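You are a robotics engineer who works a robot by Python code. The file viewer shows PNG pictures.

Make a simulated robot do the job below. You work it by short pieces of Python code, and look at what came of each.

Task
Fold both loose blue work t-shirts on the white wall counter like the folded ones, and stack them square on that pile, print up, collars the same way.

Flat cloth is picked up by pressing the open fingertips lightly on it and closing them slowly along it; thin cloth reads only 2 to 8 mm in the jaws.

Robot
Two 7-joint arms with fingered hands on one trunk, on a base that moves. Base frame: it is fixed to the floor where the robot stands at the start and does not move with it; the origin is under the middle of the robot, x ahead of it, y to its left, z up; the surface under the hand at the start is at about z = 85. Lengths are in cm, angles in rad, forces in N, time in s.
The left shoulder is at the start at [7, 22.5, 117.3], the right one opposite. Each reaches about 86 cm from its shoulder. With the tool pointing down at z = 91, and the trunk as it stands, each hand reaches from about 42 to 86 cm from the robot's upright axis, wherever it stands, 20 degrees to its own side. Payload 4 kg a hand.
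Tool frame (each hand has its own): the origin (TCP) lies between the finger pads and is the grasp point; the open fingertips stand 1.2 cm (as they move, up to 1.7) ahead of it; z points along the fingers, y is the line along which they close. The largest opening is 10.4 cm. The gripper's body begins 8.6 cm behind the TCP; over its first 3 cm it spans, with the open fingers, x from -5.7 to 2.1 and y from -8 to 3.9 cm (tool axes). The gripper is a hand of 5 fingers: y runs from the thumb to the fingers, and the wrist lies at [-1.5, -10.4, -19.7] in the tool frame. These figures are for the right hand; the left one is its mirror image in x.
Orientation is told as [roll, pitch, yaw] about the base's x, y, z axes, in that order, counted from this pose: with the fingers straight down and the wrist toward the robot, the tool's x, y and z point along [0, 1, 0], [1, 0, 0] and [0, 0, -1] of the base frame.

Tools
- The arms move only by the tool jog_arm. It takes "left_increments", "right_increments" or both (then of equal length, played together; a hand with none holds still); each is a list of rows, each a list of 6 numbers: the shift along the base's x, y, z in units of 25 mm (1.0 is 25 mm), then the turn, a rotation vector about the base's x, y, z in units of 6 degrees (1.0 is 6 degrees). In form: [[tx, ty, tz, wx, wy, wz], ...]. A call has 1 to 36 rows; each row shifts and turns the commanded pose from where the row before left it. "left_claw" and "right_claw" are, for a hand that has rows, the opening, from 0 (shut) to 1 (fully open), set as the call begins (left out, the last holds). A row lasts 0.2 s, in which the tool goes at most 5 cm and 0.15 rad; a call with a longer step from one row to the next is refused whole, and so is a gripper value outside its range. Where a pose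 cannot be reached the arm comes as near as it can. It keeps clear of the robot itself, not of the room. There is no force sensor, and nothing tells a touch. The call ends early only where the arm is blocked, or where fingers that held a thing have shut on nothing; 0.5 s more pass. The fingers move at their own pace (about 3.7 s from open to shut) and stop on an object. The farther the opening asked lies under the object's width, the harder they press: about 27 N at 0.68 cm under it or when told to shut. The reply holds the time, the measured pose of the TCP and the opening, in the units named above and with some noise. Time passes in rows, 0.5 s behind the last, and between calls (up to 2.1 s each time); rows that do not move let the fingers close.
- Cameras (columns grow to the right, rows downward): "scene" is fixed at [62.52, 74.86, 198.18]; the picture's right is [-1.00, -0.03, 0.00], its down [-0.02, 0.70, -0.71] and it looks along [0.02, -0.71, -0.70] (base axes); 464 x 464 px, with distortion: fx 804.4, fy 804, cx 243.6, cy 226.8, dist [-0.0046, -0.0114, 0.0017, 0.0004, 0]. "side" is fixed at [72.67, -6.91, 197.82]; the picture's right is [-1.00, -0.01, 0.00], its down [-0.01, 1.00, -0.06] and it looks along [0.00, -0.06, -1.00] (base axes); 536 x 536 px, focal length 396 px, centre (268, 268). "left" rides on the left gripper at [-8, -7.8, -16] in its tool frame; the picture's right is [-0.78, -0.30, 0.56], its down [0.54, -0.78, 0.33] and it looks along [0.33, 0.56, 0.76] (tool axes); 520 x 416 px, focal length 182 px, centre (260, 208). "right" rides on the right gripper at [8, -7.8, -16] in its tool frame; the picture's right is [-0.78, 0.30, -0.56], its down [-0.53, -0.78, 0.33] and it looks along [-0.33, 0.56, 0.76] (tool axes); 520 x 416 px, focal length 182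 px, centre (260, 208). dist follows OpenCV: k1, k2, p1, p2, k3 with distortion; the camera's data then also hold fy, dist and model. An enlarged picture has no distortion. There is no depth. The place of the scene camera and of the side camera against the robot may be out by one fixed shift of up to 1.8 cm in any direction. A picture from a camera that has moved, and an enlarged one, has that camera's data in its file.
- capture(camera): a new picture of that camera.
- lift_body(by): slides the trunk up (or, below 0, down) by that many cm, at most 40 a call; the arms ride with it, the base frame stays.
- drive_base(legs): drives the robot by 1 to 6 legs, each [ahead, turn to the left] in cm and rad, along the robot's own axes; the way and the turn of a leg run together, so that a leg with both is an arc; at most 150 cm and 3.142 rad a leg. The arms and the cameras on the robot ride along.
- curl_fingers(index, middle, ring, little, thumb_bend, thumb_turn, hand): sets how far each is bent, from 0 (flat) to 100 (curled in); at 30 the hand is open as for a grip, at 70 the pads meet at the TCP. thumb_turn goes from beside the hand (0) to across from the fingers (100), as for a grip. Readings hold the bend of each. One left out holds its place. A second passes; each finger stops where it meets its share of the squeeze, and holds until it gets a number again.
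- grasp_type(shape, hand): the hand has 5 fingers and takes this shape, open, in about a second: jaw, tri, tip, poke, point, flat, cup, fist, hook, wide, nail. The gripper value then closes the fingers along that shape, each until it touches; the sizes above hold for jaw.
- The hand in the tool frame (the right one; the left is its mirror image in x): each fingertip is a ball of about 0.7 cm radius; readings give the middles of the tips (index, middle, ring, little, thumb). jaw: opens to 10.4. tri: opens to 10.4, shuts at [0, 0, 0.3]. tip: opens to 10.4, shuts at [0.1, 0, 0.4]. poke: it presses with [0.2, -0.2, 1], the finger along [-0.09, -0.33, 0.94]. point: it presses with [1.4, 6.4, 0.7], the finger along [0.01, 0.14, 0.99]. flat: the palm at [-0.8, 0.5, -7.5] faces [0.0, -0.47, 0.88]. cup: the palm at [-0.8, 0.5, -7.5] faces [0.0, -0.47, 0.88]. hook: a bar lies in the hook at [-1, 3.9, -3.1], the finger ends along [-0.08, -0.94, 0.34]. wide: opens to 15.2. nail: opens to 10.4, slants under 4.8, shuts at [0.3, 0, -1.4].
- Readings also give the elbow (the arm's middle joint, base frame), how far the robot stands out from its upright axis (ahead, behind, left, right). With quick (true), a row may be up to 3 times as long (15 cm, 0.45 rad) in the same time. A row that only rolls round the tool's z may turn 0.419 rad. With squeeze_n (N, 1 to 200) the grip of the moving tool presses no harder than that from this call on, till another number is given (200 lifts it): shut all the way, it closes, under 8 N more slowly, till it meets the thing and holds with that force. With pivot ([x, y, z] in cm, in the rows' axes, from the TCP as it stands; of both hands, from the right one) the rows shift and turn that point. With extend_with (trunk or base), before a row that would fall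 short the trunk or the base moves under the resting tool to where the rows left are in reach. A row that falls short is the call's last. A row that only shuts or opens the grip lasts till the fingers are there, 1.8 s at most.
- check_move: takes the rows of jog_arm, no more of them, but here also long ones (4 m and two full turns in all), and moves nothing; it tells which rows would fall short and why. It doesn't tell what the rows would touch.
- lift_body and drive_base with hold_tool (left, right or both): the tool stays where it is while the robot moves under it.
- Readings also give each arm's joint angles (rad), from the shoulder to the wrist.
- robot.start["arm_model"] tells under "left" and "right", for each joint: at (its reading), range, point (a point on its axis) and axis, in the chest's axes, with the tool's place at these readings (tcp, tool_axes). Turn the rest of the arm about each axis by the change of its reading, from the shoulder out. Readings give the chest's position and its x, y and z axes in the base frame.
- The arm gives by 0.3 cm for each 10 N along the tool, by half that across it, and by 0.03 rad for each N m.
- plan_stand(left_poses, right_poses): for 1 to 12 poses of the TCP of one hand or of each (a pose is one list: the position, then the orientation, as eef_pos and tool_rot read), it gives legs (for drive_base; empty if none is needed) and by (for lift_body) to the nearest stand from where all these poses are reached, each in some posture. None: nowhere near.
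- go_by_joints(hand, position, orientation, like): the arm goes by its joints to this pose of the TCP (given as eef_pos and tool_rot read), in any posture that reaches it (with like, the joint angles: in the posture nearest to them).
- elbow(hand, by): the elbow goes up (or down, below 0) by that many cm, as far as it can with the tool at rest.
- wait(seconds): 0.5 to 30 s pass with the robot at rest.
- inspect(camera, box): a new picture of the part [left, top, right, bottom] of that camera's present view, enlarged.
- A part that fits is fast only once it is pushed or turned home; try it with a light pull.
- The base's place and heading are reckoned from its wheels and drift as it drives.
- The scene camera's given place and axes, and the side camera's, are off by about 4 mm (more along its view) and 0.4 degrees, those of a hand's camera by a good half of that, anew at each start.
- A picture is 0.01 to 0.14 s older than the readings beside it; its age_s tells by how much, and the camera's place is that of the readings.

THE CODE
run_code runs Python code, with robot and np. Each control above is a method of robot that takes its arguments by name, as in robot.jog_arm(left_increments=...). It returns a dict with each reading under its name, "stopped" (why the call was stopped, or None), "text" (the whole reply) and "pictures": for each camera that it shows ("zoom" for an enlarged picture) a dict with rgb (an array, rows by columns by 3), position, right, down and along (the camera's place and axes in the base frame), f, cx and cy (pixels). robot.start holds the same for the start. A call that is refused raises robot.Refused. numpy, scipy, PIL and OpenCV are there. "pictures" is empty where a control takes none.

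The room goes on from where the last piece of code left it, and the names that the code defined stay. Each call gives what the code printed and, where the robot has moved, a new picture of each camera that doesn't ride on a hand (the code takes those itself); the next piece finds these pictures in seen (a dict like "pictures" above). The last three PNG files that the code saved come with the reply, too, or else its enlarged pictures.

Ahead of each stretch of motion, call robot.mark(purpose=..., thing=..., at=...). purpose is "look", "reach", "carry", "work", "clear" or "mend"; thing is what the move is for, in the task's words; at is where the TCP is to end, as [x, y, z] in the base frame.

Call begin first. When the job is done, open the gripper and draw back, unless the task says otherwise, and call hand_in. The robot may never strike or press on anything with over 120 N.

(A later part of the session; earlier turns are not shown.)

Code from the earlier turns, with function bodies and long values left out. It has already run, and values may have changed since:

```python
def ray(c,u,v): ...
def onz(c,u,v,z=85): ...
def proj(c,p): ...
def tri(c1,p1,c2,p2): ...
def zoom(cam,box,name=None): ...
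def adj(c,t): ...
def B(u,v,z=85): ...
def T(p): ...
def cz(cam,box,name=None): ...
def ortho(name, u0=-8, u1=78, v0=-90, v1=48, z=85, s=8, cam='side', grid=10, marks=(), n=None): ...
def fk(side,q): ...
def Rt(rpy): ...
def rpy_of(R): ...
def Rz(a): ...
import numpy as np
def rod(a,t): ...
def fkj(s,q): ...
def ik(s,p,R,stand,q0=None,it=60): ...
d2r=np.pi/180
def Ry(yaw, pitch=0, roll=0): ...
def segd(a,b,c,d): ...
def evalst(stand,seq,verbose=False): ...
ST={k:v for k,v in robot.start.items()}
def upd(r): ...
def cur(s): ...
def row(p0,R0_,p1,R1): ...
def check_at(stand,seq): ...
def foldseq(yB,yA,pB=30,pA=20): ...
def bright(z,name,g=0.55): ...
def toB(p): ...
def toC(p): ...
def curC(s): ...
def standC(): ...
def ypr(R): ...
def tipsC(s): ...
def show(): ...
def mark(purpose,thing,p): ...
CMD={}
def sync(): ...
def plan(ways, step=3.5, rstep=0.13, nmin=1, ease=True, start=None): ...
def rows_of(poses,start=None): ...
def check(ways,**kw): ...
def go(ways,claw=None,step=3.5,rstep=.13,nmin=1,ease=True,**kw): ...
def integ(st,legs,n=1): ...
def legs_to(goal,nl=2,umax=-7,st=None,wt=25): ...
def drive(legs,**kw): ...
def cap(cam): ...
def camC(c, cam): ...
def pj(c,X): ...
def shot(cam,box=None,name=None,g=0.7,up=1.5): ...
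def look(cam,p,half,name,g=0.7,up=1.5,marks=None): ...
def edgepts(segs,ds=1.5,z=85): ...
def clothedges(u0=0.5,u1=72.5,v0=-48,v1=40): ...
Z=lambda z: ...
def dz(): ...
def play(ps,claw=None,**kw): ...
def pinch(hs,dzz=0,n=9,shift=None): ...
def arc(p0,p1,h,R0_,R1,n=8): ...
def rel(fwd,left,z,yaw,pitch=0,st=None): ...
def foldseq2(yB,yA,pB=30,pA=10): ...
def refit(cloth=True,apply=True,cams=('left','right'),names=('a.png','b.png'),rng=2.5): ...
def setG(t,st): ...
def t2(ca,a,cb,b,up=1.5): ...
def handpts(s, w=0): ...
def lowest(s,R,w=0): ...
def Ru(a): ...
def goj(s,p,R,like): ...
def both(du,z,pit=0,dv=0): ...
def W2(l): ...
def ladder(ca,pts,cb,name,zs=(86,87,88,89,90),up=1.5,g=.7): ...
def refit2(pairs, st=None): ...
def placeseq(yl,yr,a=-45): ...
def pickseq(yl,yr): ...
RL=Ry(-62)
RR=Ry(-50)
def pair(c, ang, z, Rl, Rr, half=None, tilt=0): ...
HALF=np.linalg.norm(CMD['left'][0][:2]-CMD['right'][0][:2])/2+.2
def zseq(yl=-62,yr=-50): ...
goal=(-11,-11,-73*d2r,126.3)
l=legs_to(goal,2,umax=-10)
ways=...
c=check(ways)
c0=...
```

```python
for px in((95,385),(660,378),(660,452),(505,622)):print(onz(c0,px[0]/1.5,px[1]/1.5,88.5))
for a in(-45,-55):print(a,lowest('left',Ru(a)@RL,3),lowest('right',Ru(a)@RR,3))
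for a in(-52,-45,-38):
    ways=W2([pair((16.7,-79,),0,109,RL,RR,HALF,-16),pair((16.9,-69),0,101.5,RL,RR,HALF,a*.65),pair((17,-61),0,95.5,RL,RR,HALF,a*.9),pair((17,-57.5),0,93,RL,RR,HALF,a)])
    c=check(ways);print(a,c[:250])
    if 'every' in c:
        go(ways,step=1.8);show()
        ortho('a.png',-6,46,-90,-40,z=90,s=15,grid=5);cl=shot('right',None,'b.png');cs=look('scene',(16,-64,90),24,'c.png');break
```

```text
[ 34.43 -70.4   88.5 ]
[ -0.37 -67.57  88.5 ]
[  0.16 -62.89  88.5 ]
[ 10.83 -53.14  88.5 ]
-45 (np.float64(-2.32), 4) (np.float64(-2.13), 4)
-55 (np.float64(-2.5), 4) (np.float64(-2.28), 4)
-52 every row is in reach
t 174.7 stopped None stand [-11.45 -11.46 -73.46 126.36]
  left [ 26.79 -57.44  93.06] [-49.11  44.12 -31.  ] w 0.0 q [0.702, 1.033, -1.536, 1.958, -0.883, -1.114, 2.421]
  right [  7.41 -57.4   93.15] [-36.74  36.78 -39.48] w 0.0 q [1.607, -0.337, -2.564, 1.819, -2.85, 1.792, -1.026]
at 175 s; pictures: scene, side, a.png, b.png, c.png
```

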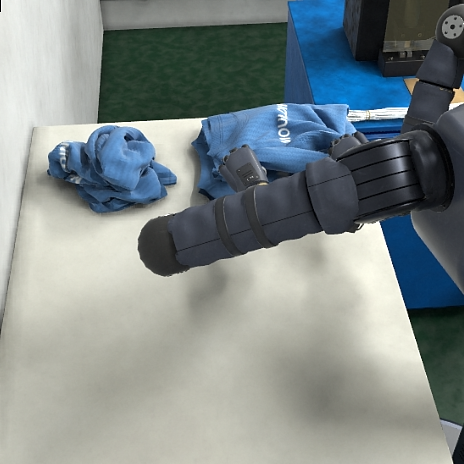

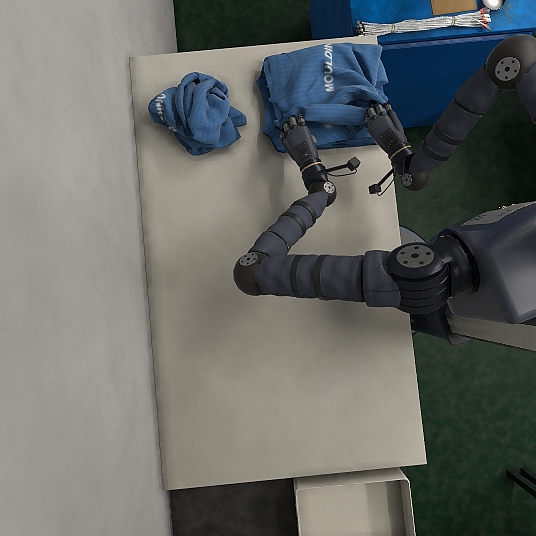

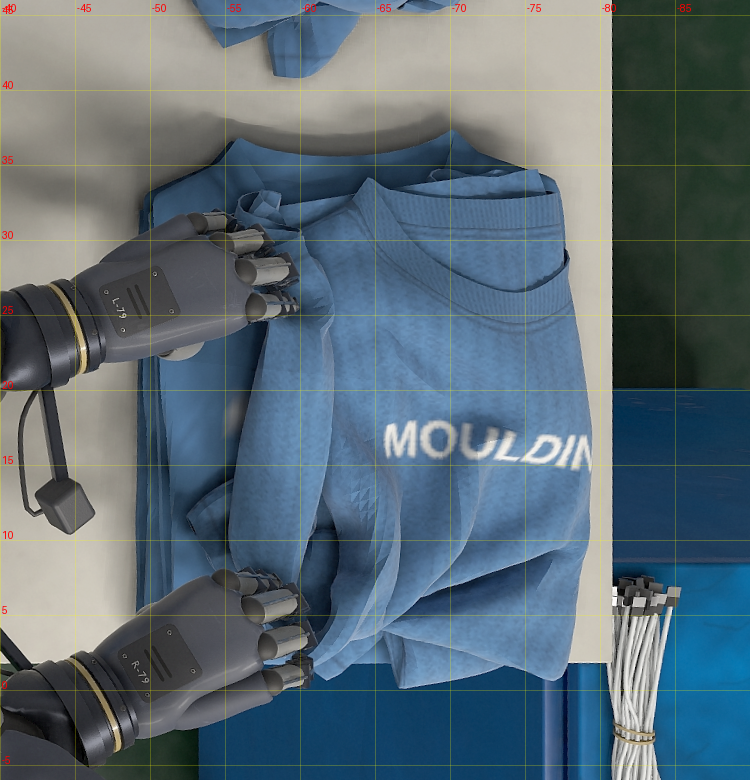

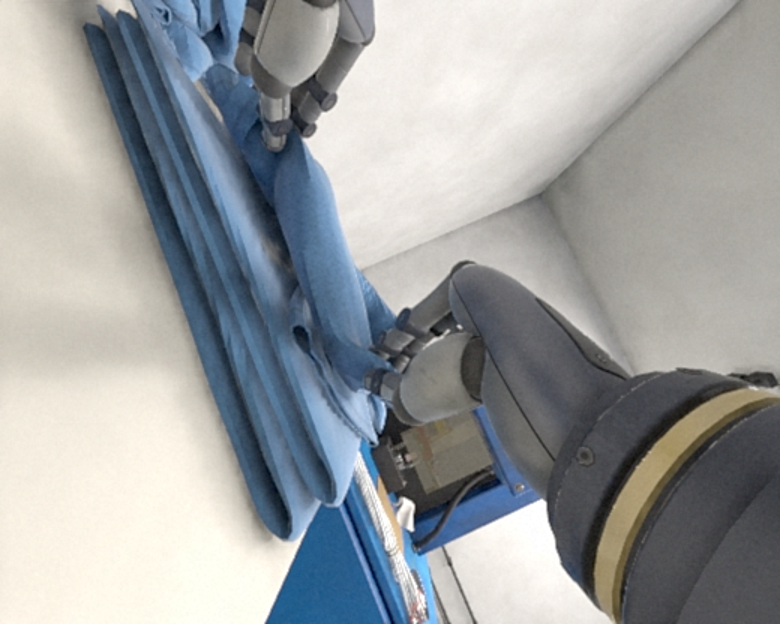

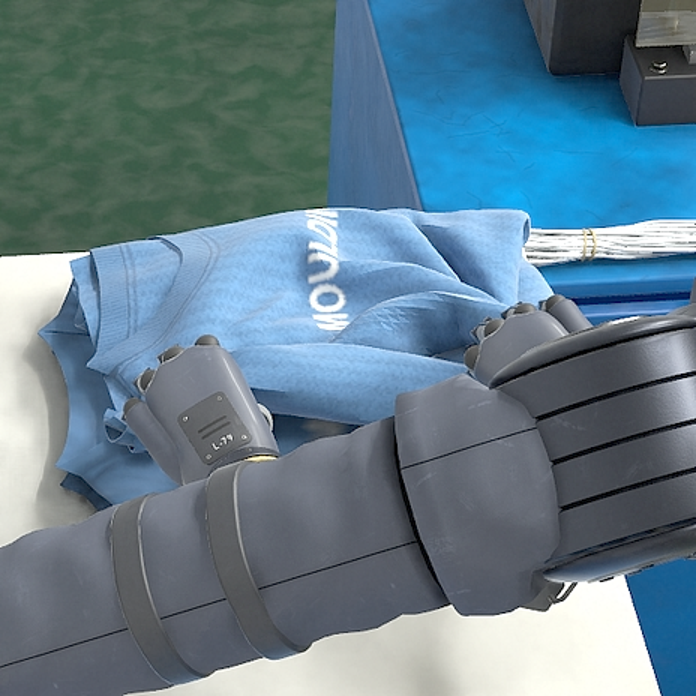

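```python
ways=W2([pair((17.3,-63),0,98,RL,RR,HALF,-42),pair((17.6,-73),0,108,RL,RR,HALF,-25),pair((18,-81),0,116,RL,RR,HALF,-15),pair((18,-85),0,118.5,RL,RR,HALF,-15)])
c=check(ways);print(c)
if 'every' in c:
    mark('mend','folded first t-shirt (lay it again)',(8,-56,92))
    go(ways,step=2.0);show()
    c0=look('side',(16,-68,92),24,'a.png');cl=shot('right',None,'b.png');cs=look('scene',(16,-68,92),24,'c.png')
```

```text
every row is in reach
t 179.5 stopped None stand [-11.45 -11.46 -73.46 126.34]
  left [ 27.76 -84.96 118.53] [-61.2   13.41  -7.1 ] w 0.0 q [1.646, 0.314, -1.393, 0.84, 0.949, -1.049, 0.862]
  right [  8.28 -84.93 118.51] [-49.11  11.52  -9.8 ] w 0.0 q [1.909, 0.161, -1.936, 0.983, -1.66, 0.792, -2.623]
at 181 s; pictures: scene, side, a.png, b.png, c.png
```

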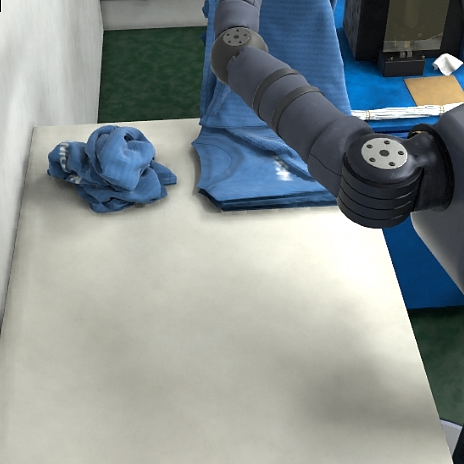

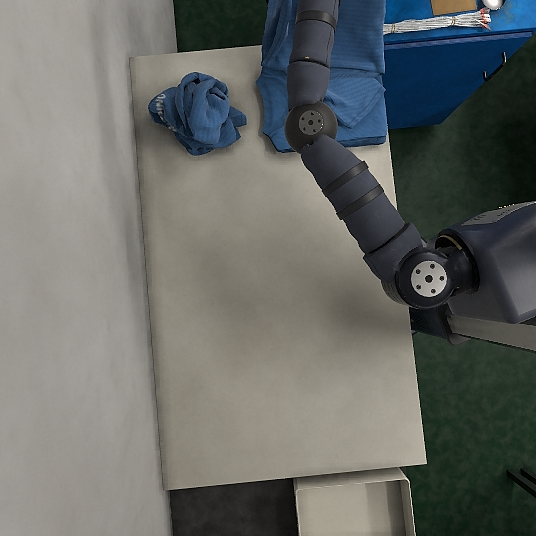

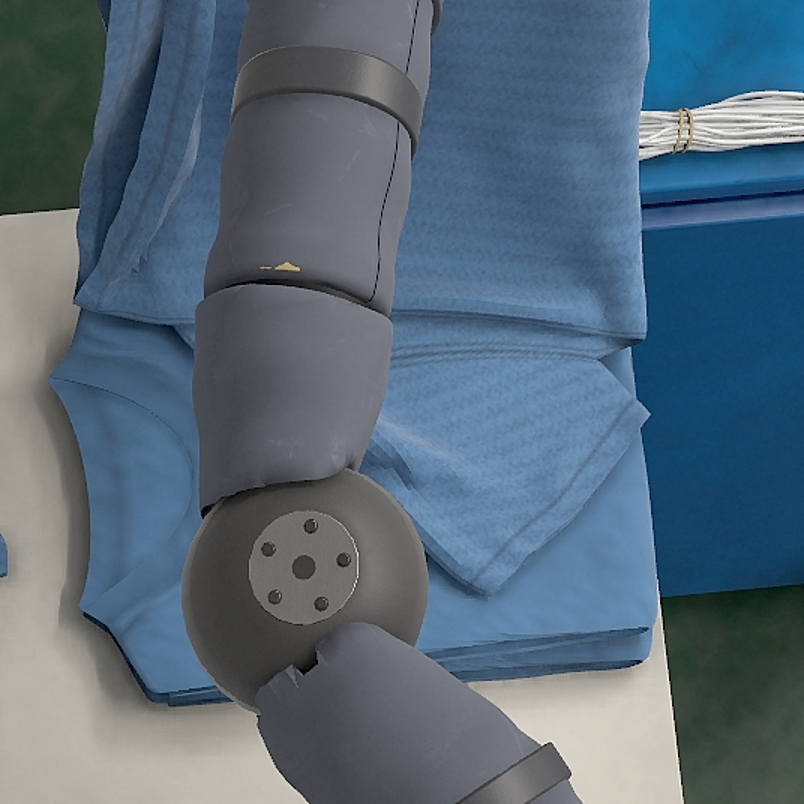

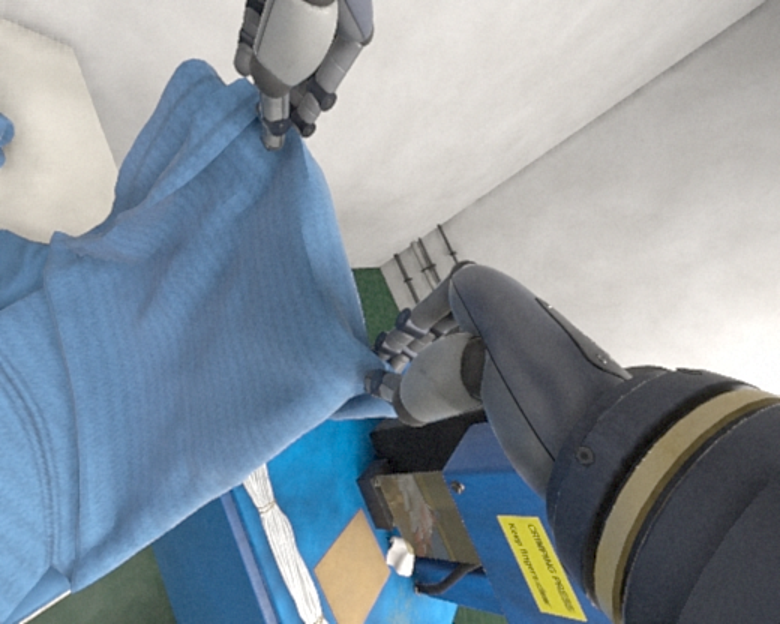

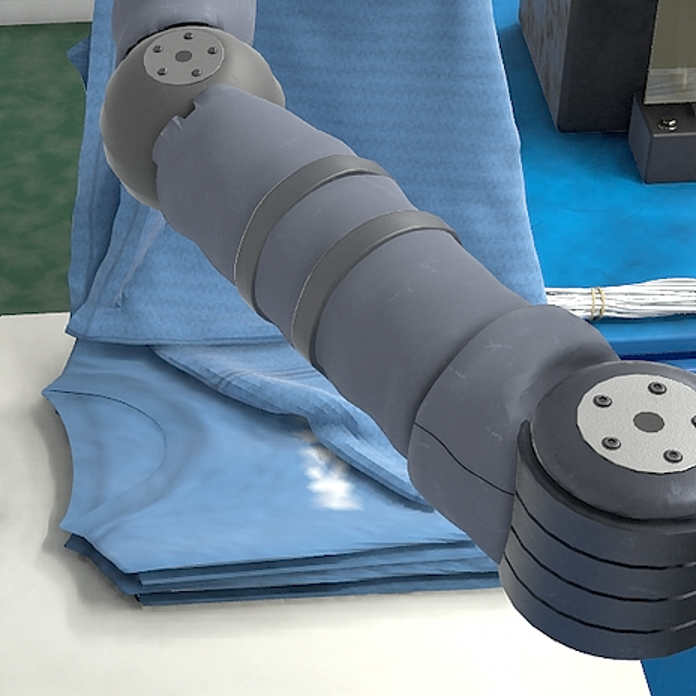

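```python
for px in((77,303),(645,340),(650,413),(487,595)):print(onz(c0,px[0]/1.5,px[1]/1.5,88.5))
a=-52
ways=W2([pair((18.2,-86.2),4,117,RL,RR,HALF,-15),pair((18.2,-84),3,113,RL,RR,HALF,-15),pair((18.2,-79,),2,108.5,RL,RR,HALF,-18),pair((18.2,-69),0,101.5,RL,RR,HALF,a*.65),pair((18.2,-61),0,96,RL,RR,HALF,a*.9),pair((18.2,-55.5),0,93,RL,RR,HALF,a)])
c=check(ways);print(c)
if 'every' in c:
    go(ways,step=1.8);show()
    ortho('a.png',-6,46,-90,-40,z=90,s=15,grid=5);cl=shot('right',None,'b.png');cl=shot('left',None,'c.png')
```

```text
[ 35.04 -75.71  88.5 ]
[  0.29 -70.06  88.5 ]
[  0.5  -65.41  88.5 ]
[ 11.75 -54.93  88.5 ]
every row is in reach
t 186.5 stopped None stand [-11.45 -11.46 -73.46 126.39]
  left [ 27.96 -55.36  93.03] [-49.23  44.12 -31.28] w 0.0 q [0.658, 1.096, -1.525, 1.988, -0.934, -1.103, 2.468]
  right [  8.5  -55.44  93.07] [-36.11  37.07 -39.71] w 0.0 q [1.571, -0.36, -2.532, 1.808, -2.859, 1.833, -1.063]
at 188 s; pictures: scene, side, a.png, b.png, c.png
```

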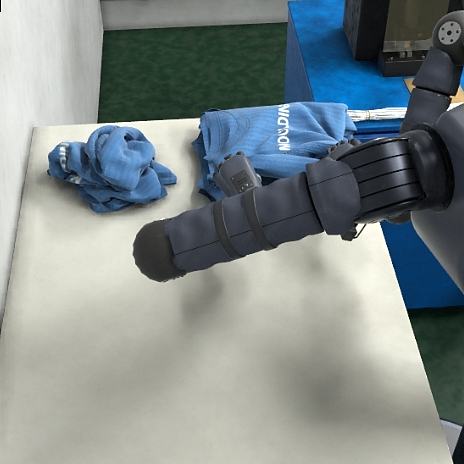

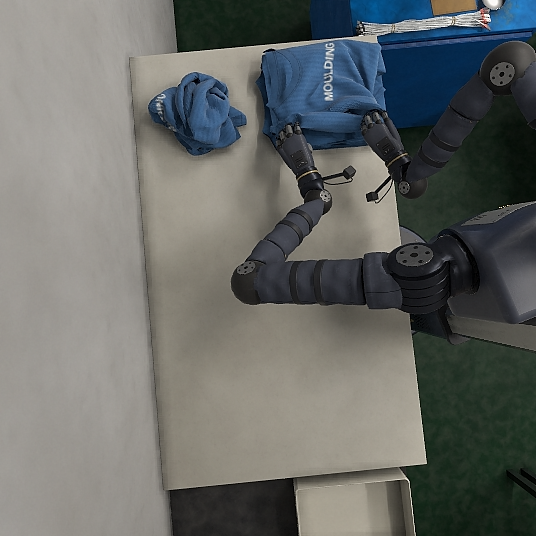

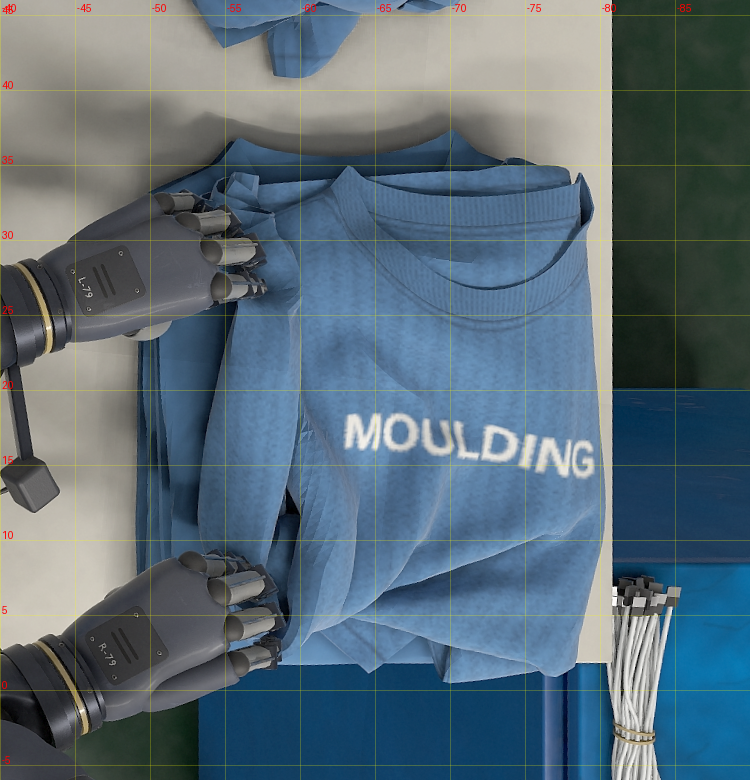

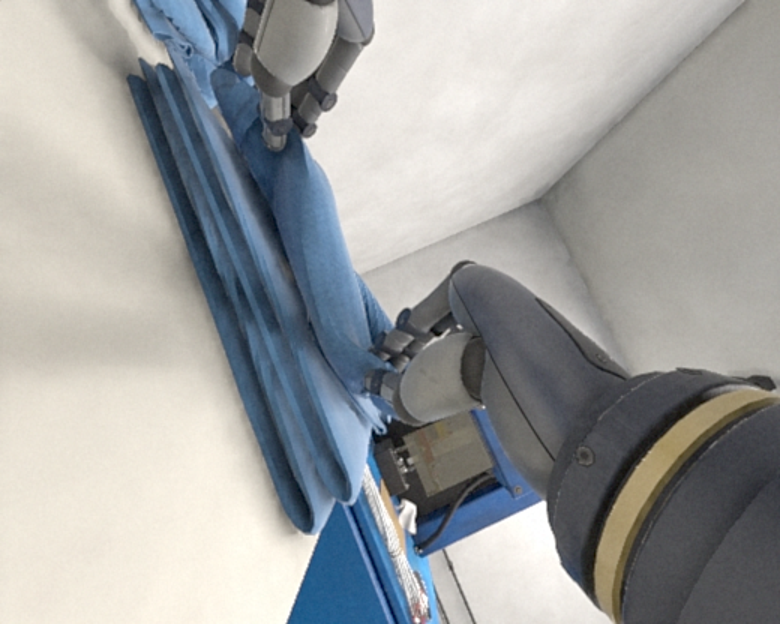

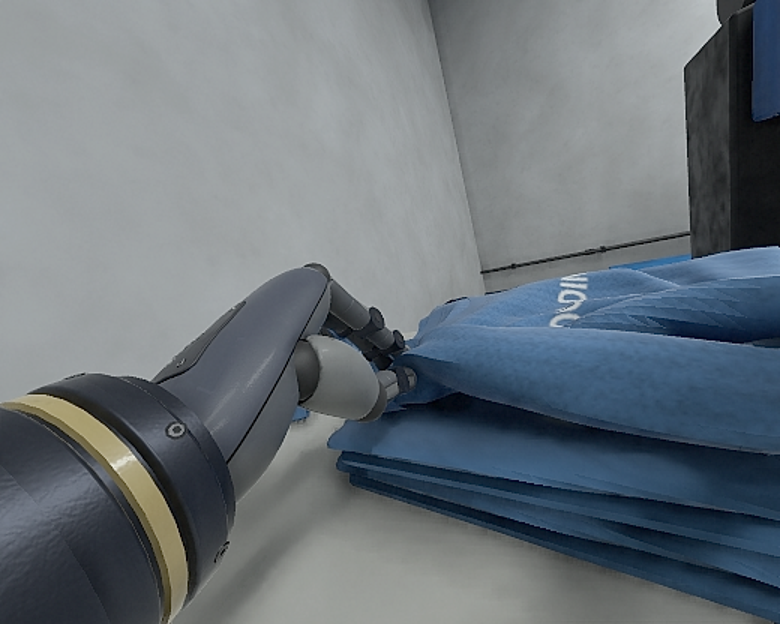

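```python
ways=W2([pair((18,-61),0,99,RL,RR,HALF,-42),pair((17.5,-68),0,112,RL,RR,HALF,-25),pair((16,-67),4,126,RL,RR,HALF,-15),pair((12,-62),12,138,RL,RR,HALF,-15)])
c=check(ways);print(c)
goal=(-30,-8,0,126.3)
l=legs_to(goal,2,umax=-10);print(l,integ(standC(),l))
if 'every' in c:
    mark('mend','first t-shirt (back to the counter to fold again)',(24,-10,138))
    go(ways,step=2.8,rstep=.09)
    drive(l);show();refit(cloth=False)
    look('scene',(22,-8,115),34,'c.png',marks=np.vstack([tipsC('left'),tipsC('right')]));
```

```text
every row is in reach
[[1.5, 0.821], [-20.2, 0.461]] [[-10.51 -12.57  -0.46]
 [-30.    -7.99  -0.  ]]
t 198.9 stopped None stand [-29.9   -8.09   0.28 126.38]
  left [ 25.93   9.64 138.01] [24.86 13.29 -6.99] w 0.0 q [2.103, 0.654, -1.353, 1.735, 1.194, -1.827, 1.377]
  right [ 24.46  -9.77 138.01] [36.77 11.52 -9.68] w 0.0 q [2.344, 0.471, -1.677, 1.613, -1.452, 1.14, -2.573]
refit n 7 left 7 n_u 0 n_v 7 shift [-0.    1.15] deg -0.99 med res 0.04
at 201 s; pictures: scene, side, a.png, b.png, c.png
```

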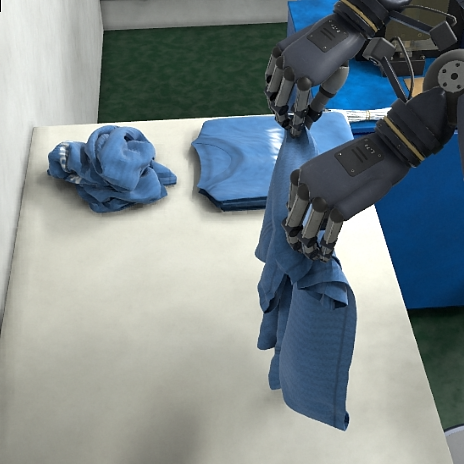

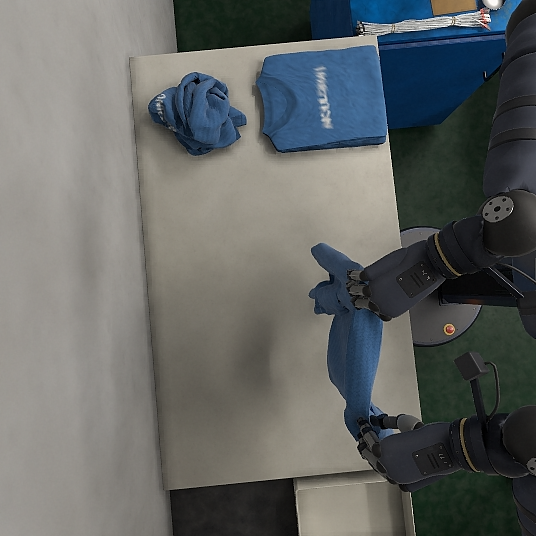

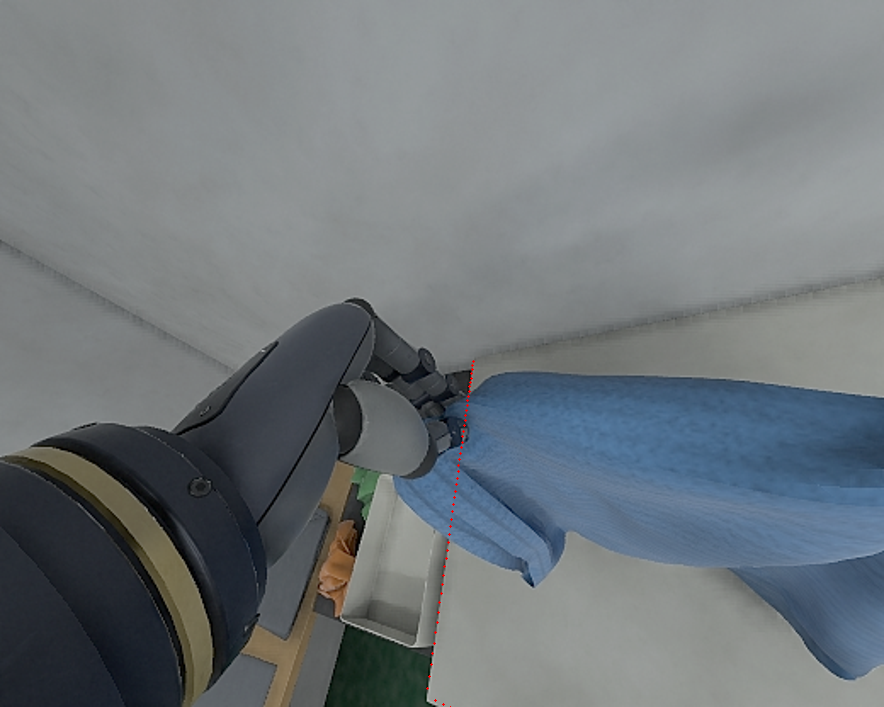

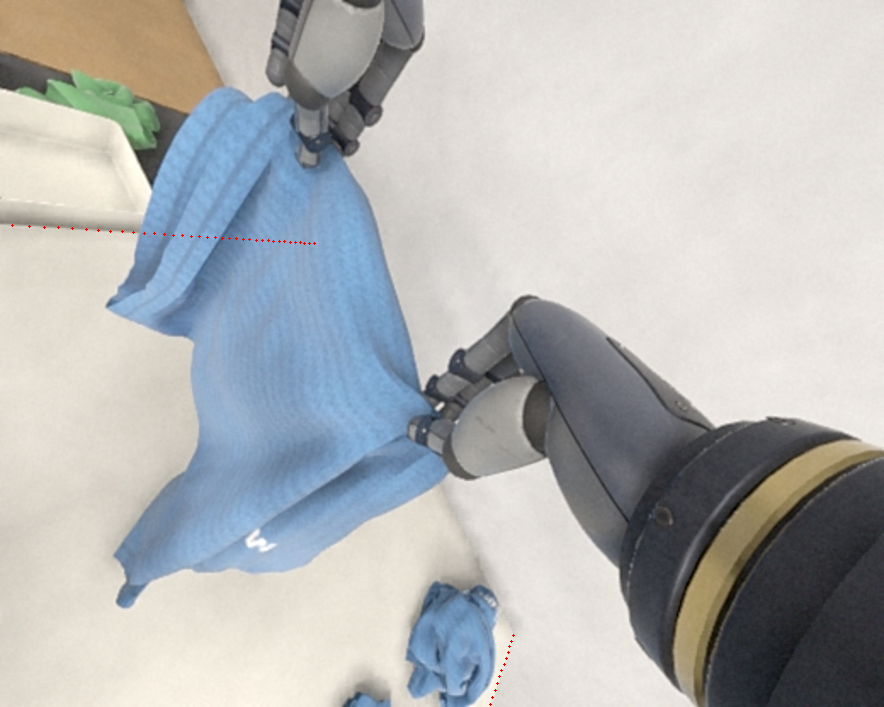

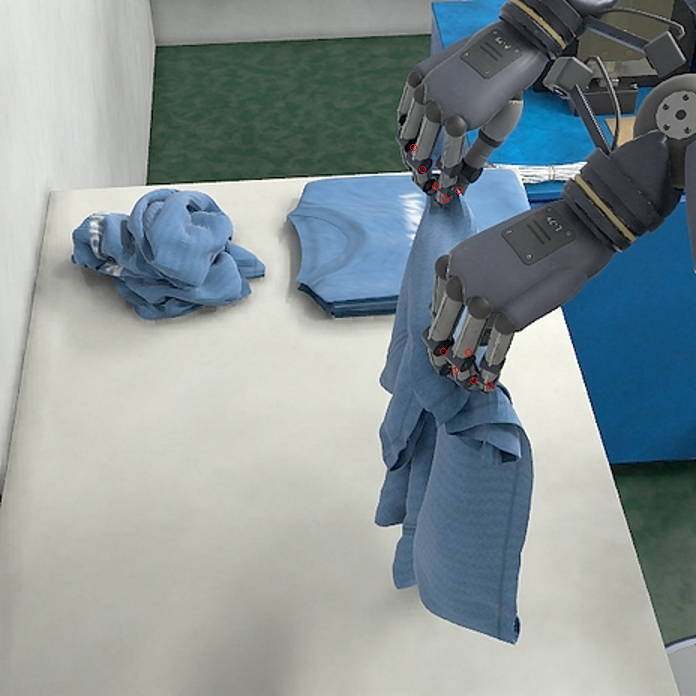

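```python
def Rzy(z,y):
    z=np.array(z,float);z/=np.linalg.norm(z);y=np.array(y,float);y=y-z*(y@z);y/=np.linalg.norm(y);return np.column_stack([np.cross(y,z),y,z])
def Rside(s,az,el=0):
    # fingers point to azimuth az (deg, from +u), el down; index finger on top, closing line level
    z=np.array([np.cos(az*d2r)*np.cos(el*d2r),np.sin(az*d2r)*np.cos(el*d2r),-np.sin(el*d2r)])
    y=np.array([np.sin(az*d2r),-np.cos(az*d2r),0])*(1 if s=='right' else -1);return Rzy(z,y)
pr,Rr=CMD['right']
mark('clear','first t-shirt (right hand lets go)',(14,-16,112))
go({'right':[(pr+[0,0,.3],Rr)]},claw={'right':7},nmin=6,ease=False)
ways={'right':[(pr+[-3,-6,1],Rr),((16,-20,126),Rside('right',55,45)),((14,-16,112),Rside('right',60,15))]}
c=check(ways);print(c)
if 'every' in c: go(ways);show()
cr=shot('right',None,'a.png');cs=look('scene',(24,8,112),30,'c.png');cl=shot('left',None,'b.png')
```

```text
right hand would fall short: row 15, 16, 17, 18, 19 (row 15: joint 4 at its end (1 is at the shoulder); short by 1.5 cm and 0.07 rad; the last pose is in reach with the trunk moved by 5.0 cm; with extend_with the robot looks for a place from which the rows are in reach)
at 204 s; pictures: scene, side, a.png, c.png, b.png
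```

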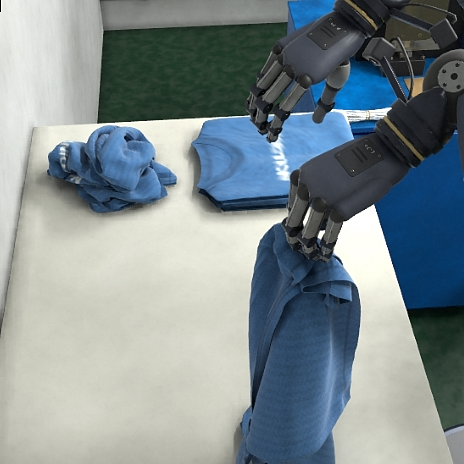

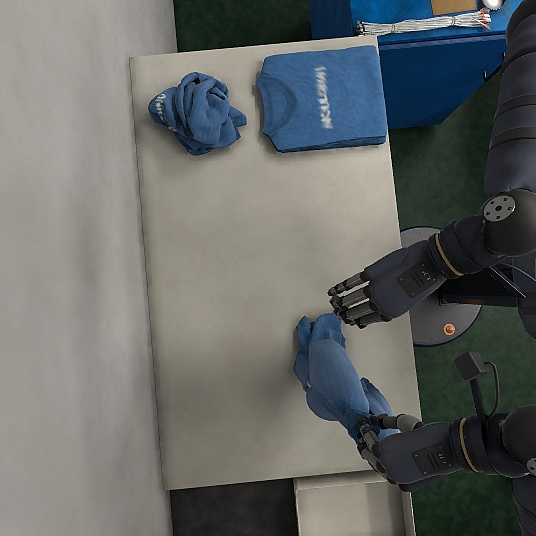

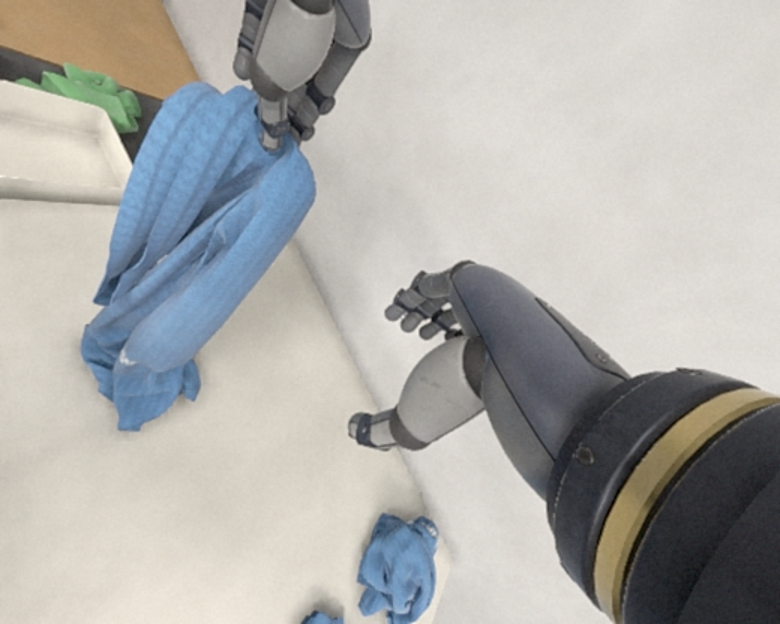

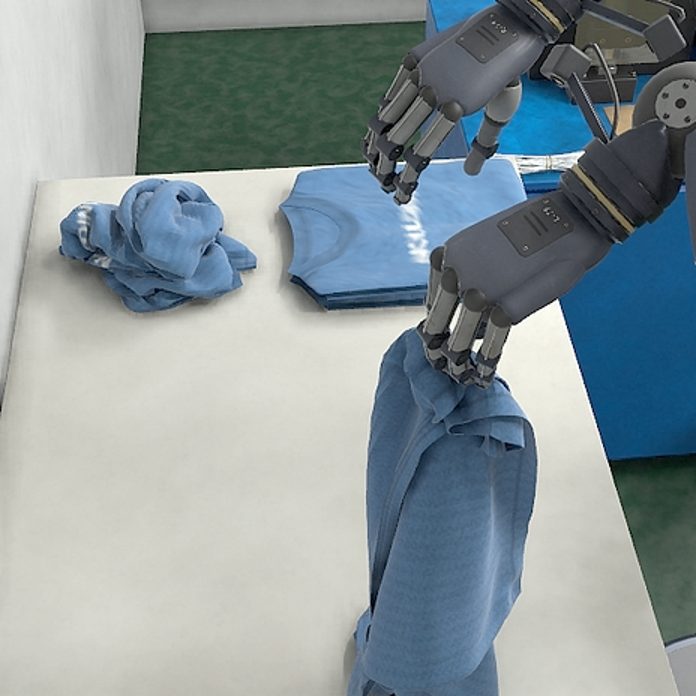

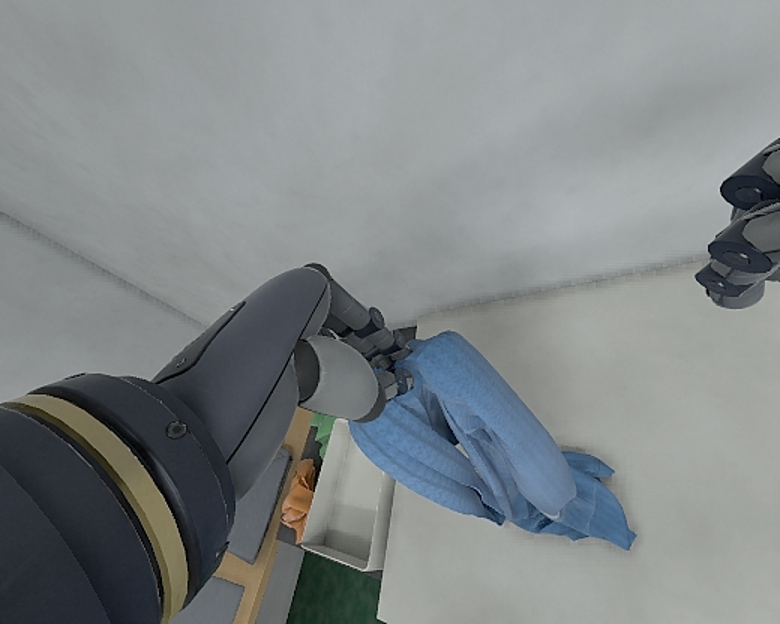

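```python
print(t2(cr,(95,302),cl,(500,524)),t2(cr,(95,302),cs,(520,588)))
X=t2(cr,(95,302),cl,(500,524))[0]
cr=look('right',X,12,'a.png',marks=[X]);cl=look('left',X,12,'b.png',marks=[X]);cs=look('scene',X+[0,0,4],16,'c.png',marks=[X])
```

```text
(array([ 18.5,  10.8, 107.1]), np.float64(0.16)) (array([ 18.4,  10.5, 108. ]), np.float64(0.36))
at 204 s; pictures: a.png, b.png, c.png
```

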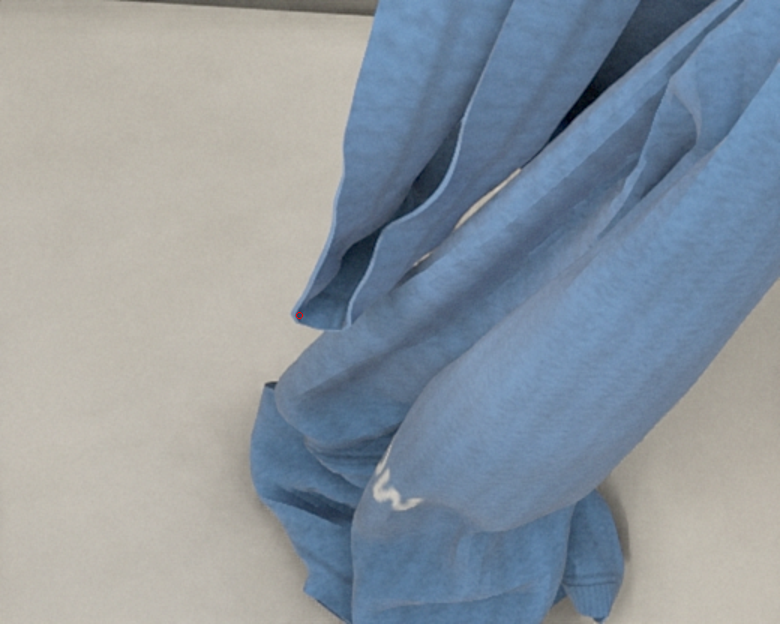

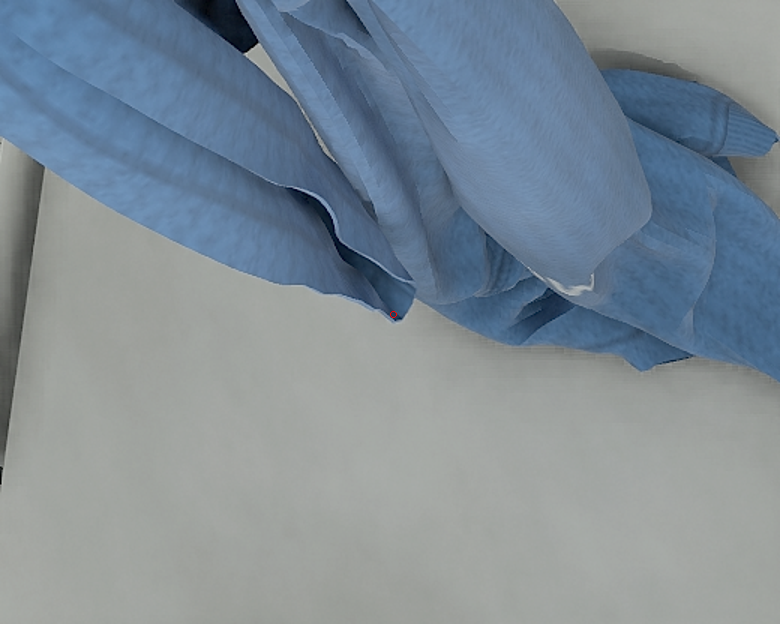

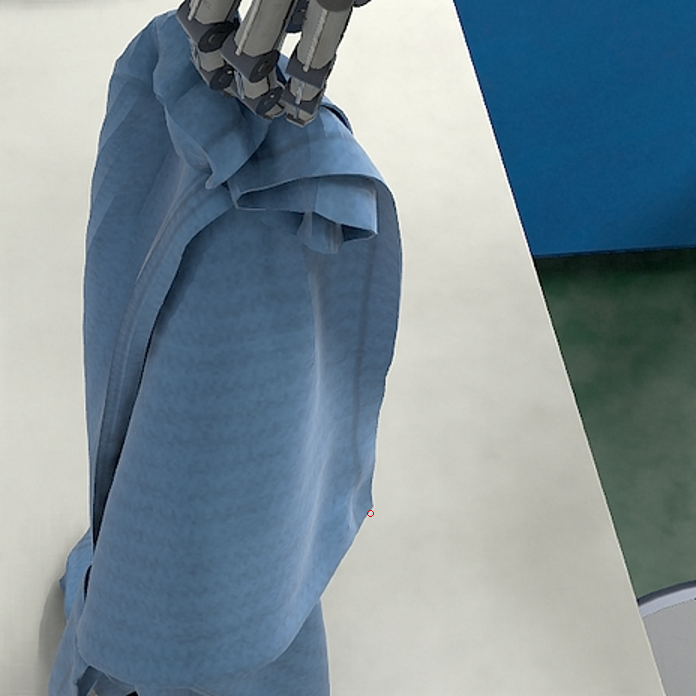

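```python
Rl=Rz(20*d2r)@CMD['left'][1];Rg=Rside('right',38,0)
pre=np.array([26.6,-4.5,110])-12*Rg[:,2]
pr,Rr=CMD['right']
ways={'left':[((29,6,139),Rz(7*d2r)@CMD['left'][1]),((32,1,140),Rz(14*d2r)@CMD['left'][1]),((34.5,-3,140.5),Rl)],
      'right':[((22,-17,130),Rside('right',70,55)),((19,-17,118),Rside('right',52,22)),(pre,Rg)]}
c=check(ways);print(c)
if 'every' in c:
    mark('reach','hem corner of the first t-shirt',(27,-4,110))
    go(ways,step=2.5,claw={'right':6});show()
    cr=shot('right',None,'a.png');cs=look('scene',(28,-4,112),22,'c.png');cl=shot('left',None,'b.png')
```

```text
right hand would fall short: row 15, 16, 17, 18, 19 (row 15: joint 4 at its end (1 is at the shoulder); short by 2.1 cm and 0.105 rad; another posture of the arm reaches the last pose; with extend_with the robot looks for a place from which the rows are in reach)
at 204 s; pictures: scene, side
```

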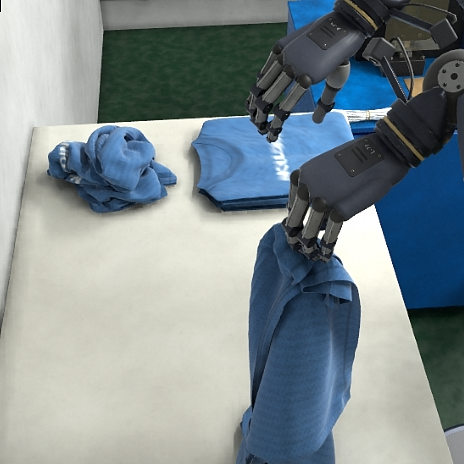

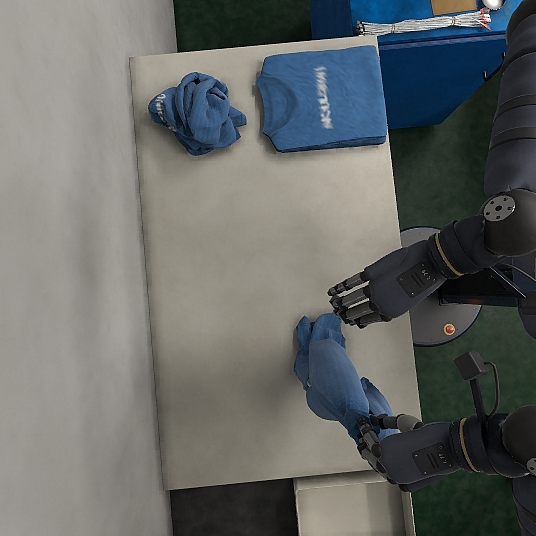

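```python
done=False
for (lu,lv) in((39,0),(41,2),(43,3)):
    pre=np.array([lu-7.4,lv-1.5,110])-10*Rg[:,2]
    ways={'left':[((30,7,139),Rz(7*d2r)@CMD['left'][1]),((35,4,140),Rz(14*d2r)@CMD['left'][1]),((lu,lv,140.5),Rl)],
      'right':[((25,-16,130),Rside('right',70,55)),((24,-14,118),Rside('right',52,22)),(pre,Rg)]}
    c=check(ways);print(lu,c[:200])
    if 'every' in c:
        mark('reach','hem corner of the first t-shirt',(lu-7,lv-1.5,110))
        go(ways,step=2.5,claw={'right':6});show()
        cr=shot('right',None,'a.png');cs=look('scene',(lu-7,lv,112),22,'c.png');cl=shot('left',None,'b.png');break
```

```text
39 right hand would fall short: row 15, 16, 17, 18, 19 (row 15: joint 5 at its end (1 is at the shoulder); short by 0.6 cm and 0.035 rad; another posture of the arm reaches the last pose; with extend_wit
41 right hand would fall short: row 15, 16, 17, 18, 19 (row 15: joint 5 at its end (1 is at the shoulder); short by 1.0 cm and 0.052 rad; another posture of the arm reaches the last pose; with extend_wit
43 right hand would fall short: row 16, 17, 18, 19, 20 (row 16: joint 5 at its end (1 is at the shoulder); short by 2.0 cm and 0.105 rad; another posture of the arm reaches the last pose; with extend_wit
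at 204 s; pictures: scene, side
```

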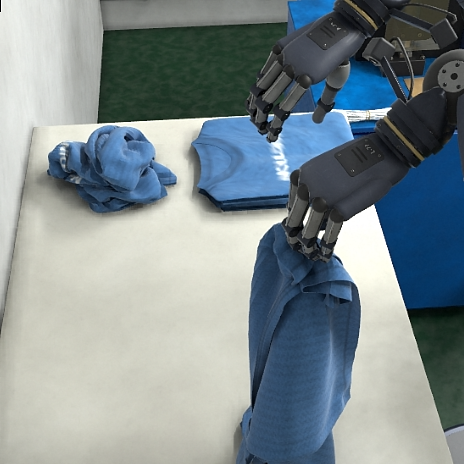

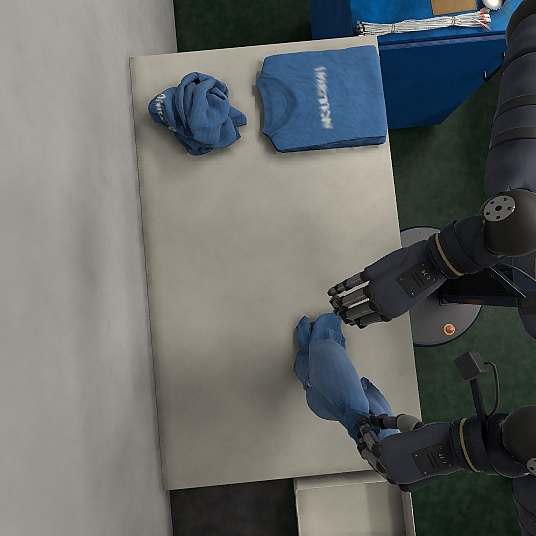

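```python
def simj(s,q1,n=10):
    q0=np.array(ST[s+'_joint angles']);st=standC()
    for t in np.linspace(0,1,n):
        e,Re,pts,_=fkj(s,q0+t*(np.array(q1)-q0));f=lambda p:Rz(st[2])@p+[st[0],st[1],st[3]]
        print(round(t,2),f(e),'wrist',f(pts[5]),'elbow',f(pts[3]))
pre0=np.array([22,-14,112]);Rg=Rside('right',40,0)
for q0 in([1.0,.6,-.9,1.9,0,-.6,.5],[.8,.5,-.6,2,-.5,-.8,.5],[.8,.5,-.6,2,.5,.3,-.5]):
    e,q,_,_=ik('right',pre0,Rg,standC(),q0);print(e,q)
e,q,_,_=ik('right',pre0,Rg,standC(),[1.0,.6,-.9,1.9,0,-.6,.5]);simj('right',q)
```

```text
0.0006712706742353202 [-0.16 -0.23 -0.31  2.28 -0.37 -0.6   1.61]
0.0004320003715440521 [-0.14 -0.17 -0.34  2.28 -0.43 -0.63  1.71]
0.0019894947310721807 [-0.19 -0.34 -0.26  2.28 -0.24 -0.57  1.4 ]
0.0 [ 24.16  -9.21 138.33] wrist [ 11.61 -16.   155.55] elbow [ -1.55 -42.94 147.46]
0.11 [ 17.43   3.26 131.55] wrist [ 13.03 -11.56 147.72] elbow [  4.1  -40.62 141.36]
0.22 [  9.29  11.43 131.16] wrist [ 12.55  -8.42 140.94] elbow [  7.83 -38.26 133.7 ]
0.33 [  4.4   14.7  135.39] wrist [ 11.06  -6.65 135.55] elbow [  9.22 -35.86 125.12]
0.44 [  4.82  13.8  140.17] wrist [  9.37  -6.24 131.35] elbow [  8.07 -33.44 116.39]
0.56 [  9.41  10.19 141.92] wrist [  7.97  -7.09 127.79] elbow [  4.43 -31.01 108.29]
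0.67 [ 15.39   5.17 139.25] wrist [  6.87  -9.01 124.2 ] elbow [ -1.4  -28.58 101.54]
0.78 [ 20.36  -0.61 132.71] wrist [  5.65 -11.77 120.09] elbow [ -8.93 -26.18  96.75]
0.89 [ 22.92  -7.02 123.34] wrist [  3.63 -15.1  115.39] elbow [-17.47 -23.8   94.33]
1.0 [ 22. -14. 112.] wrist [  0.18 -18.68 110.49] elbow [-26.28 -21.48  94.46]
at 204 s; pictures: none, as the robot has not moved
```

```python
ways={'left':[((30,7,139),Rz(7*d2r)@CMD['left'][1]),((35,4,140),Rz(14*d2r)@CMD['left'][1]),((39,1,141),Rl)],
      'right':[((23,-14,135),Ry(40,18)),((22,-19,129),Ry(35,28)),((21,-23,123),Ry(25,40))]}
c=check(ways);print(c)
if 'every' in c:
    mark('reach','hem corner of the first t-shirt',(32,-1,110))
    go(ways,step=2.5,claw={'right':6});show()
    pre0=np.array([22,-14,111.5])
    r=goj('right',pre0,Rg,[0.4,.4,-.7,2.2,-.2,-.5,1.0]);show()
    cr=shot('right',None,'a.png');cs=look('scene',(32,0,112),22,'c.png');cl=shot('left',None,'b.png')
```

```text
every row is in reach
t 207.2 stopped None stand [-29.9   -6.93  -0.71 126.37]
  left [ 39.01   1.07 140.99] [43.69 13.29 -7.22] w 0.0 q [2.133, 0.012, -1.546, 0.742, 1.051, -1.759, 1.333]
  right [ 21.   -22.96 122.97] [25.07 39.99  0.  ] w 6.08 q [1.902, 1.244, -1.726, 2.412, -2.581, 0.745, -1.868]
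t 214.5 stopped None stand [-29.9   -6.93  -0.71 126.5 ]
  left [ 38.97   0.94 141.04] [44.1  13.41 -7.1 ] w 0.0 q [2.142, 0.007, -1.574, 0.738, 1.075, -1.756, 1.344]
  right [ 22.05 -14.05 111.54] [-49.93  -0.    89.9 ] w 6.08 q [1.632, 0.475, -2.293, 2.276, 2.834, 1.801, 0.564]
at 215 s; pictures: scene, side, a.png, c.png, b.png
```

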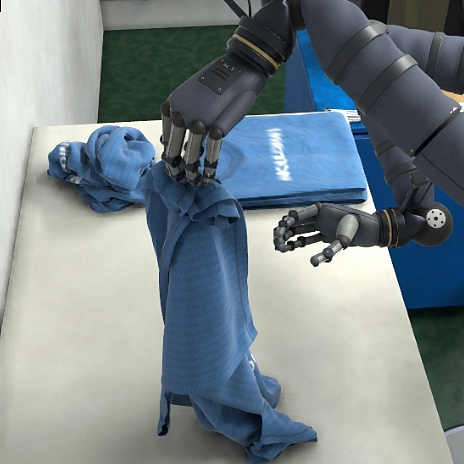

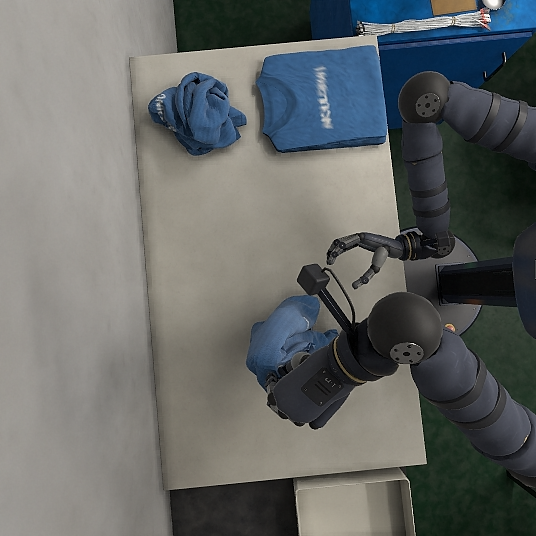

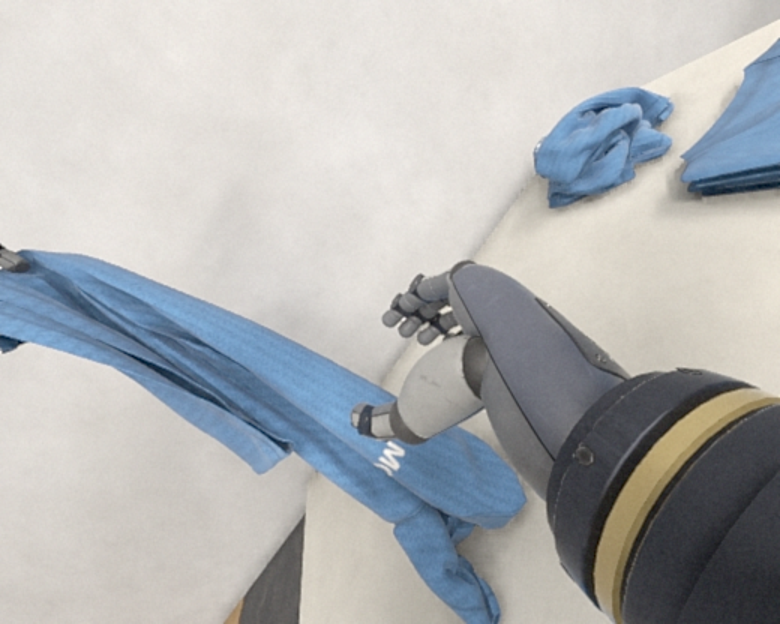

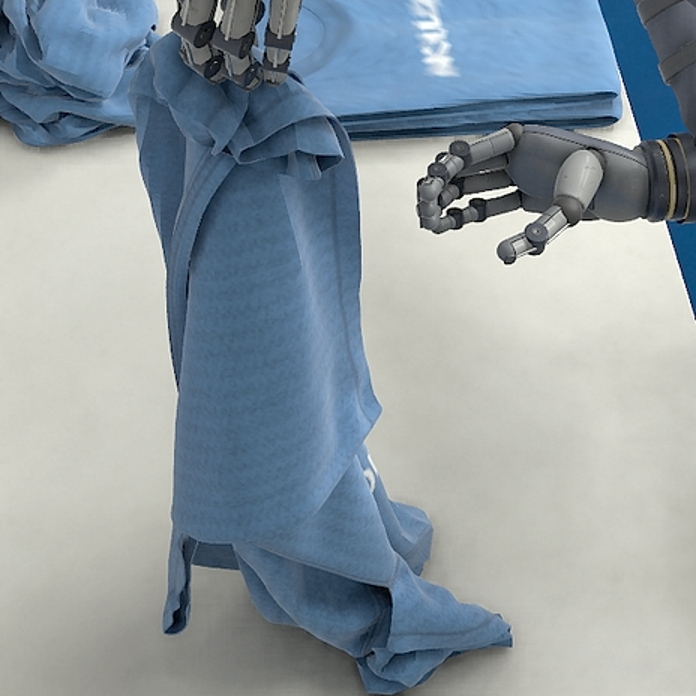

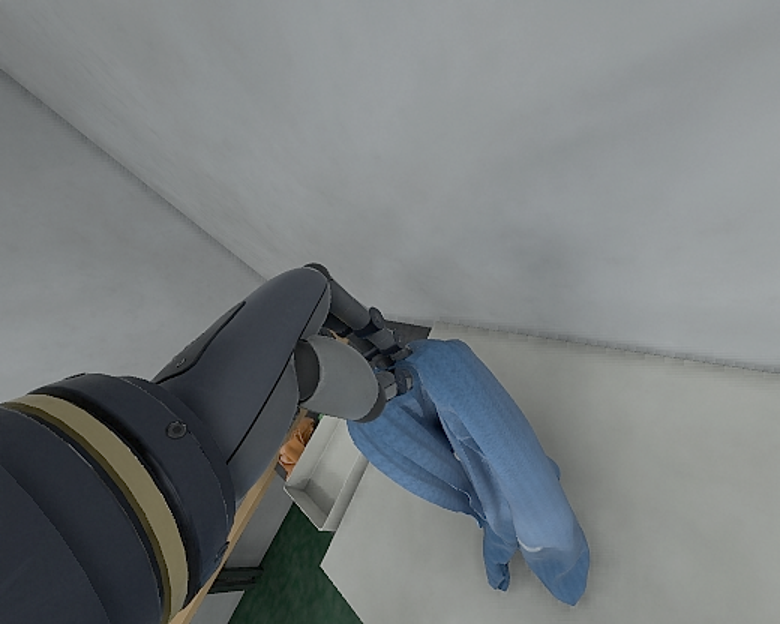

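```python
print(t2(cr,(260,473),cs,(381,410)),t2(cr,(260,473),cl,(482,525)),t2(cr,(290,450),cl,(482,525)))
X=t2(cr,(260,473),cs,(381,410))[0]
cr=look('right',X+[0,0,2],8,'a.png',marks=[X]);cl=look('left',X+[0,0,2],8,'b.png',marks=[X]);cs=look('scene',X+[0,0,2],10,'c.png',marks=[X])
```

```text
(array([ 29.7,   3.3, 112.2]), np.float64(1.55)) (array([ 29.5,   2. , 111.7]), np.float64(3.12)) (array([ 30.3,   1.1, 110.4]), np.float64(0.08))
at 215 s; pictures: a.png, b.png, c.png
```

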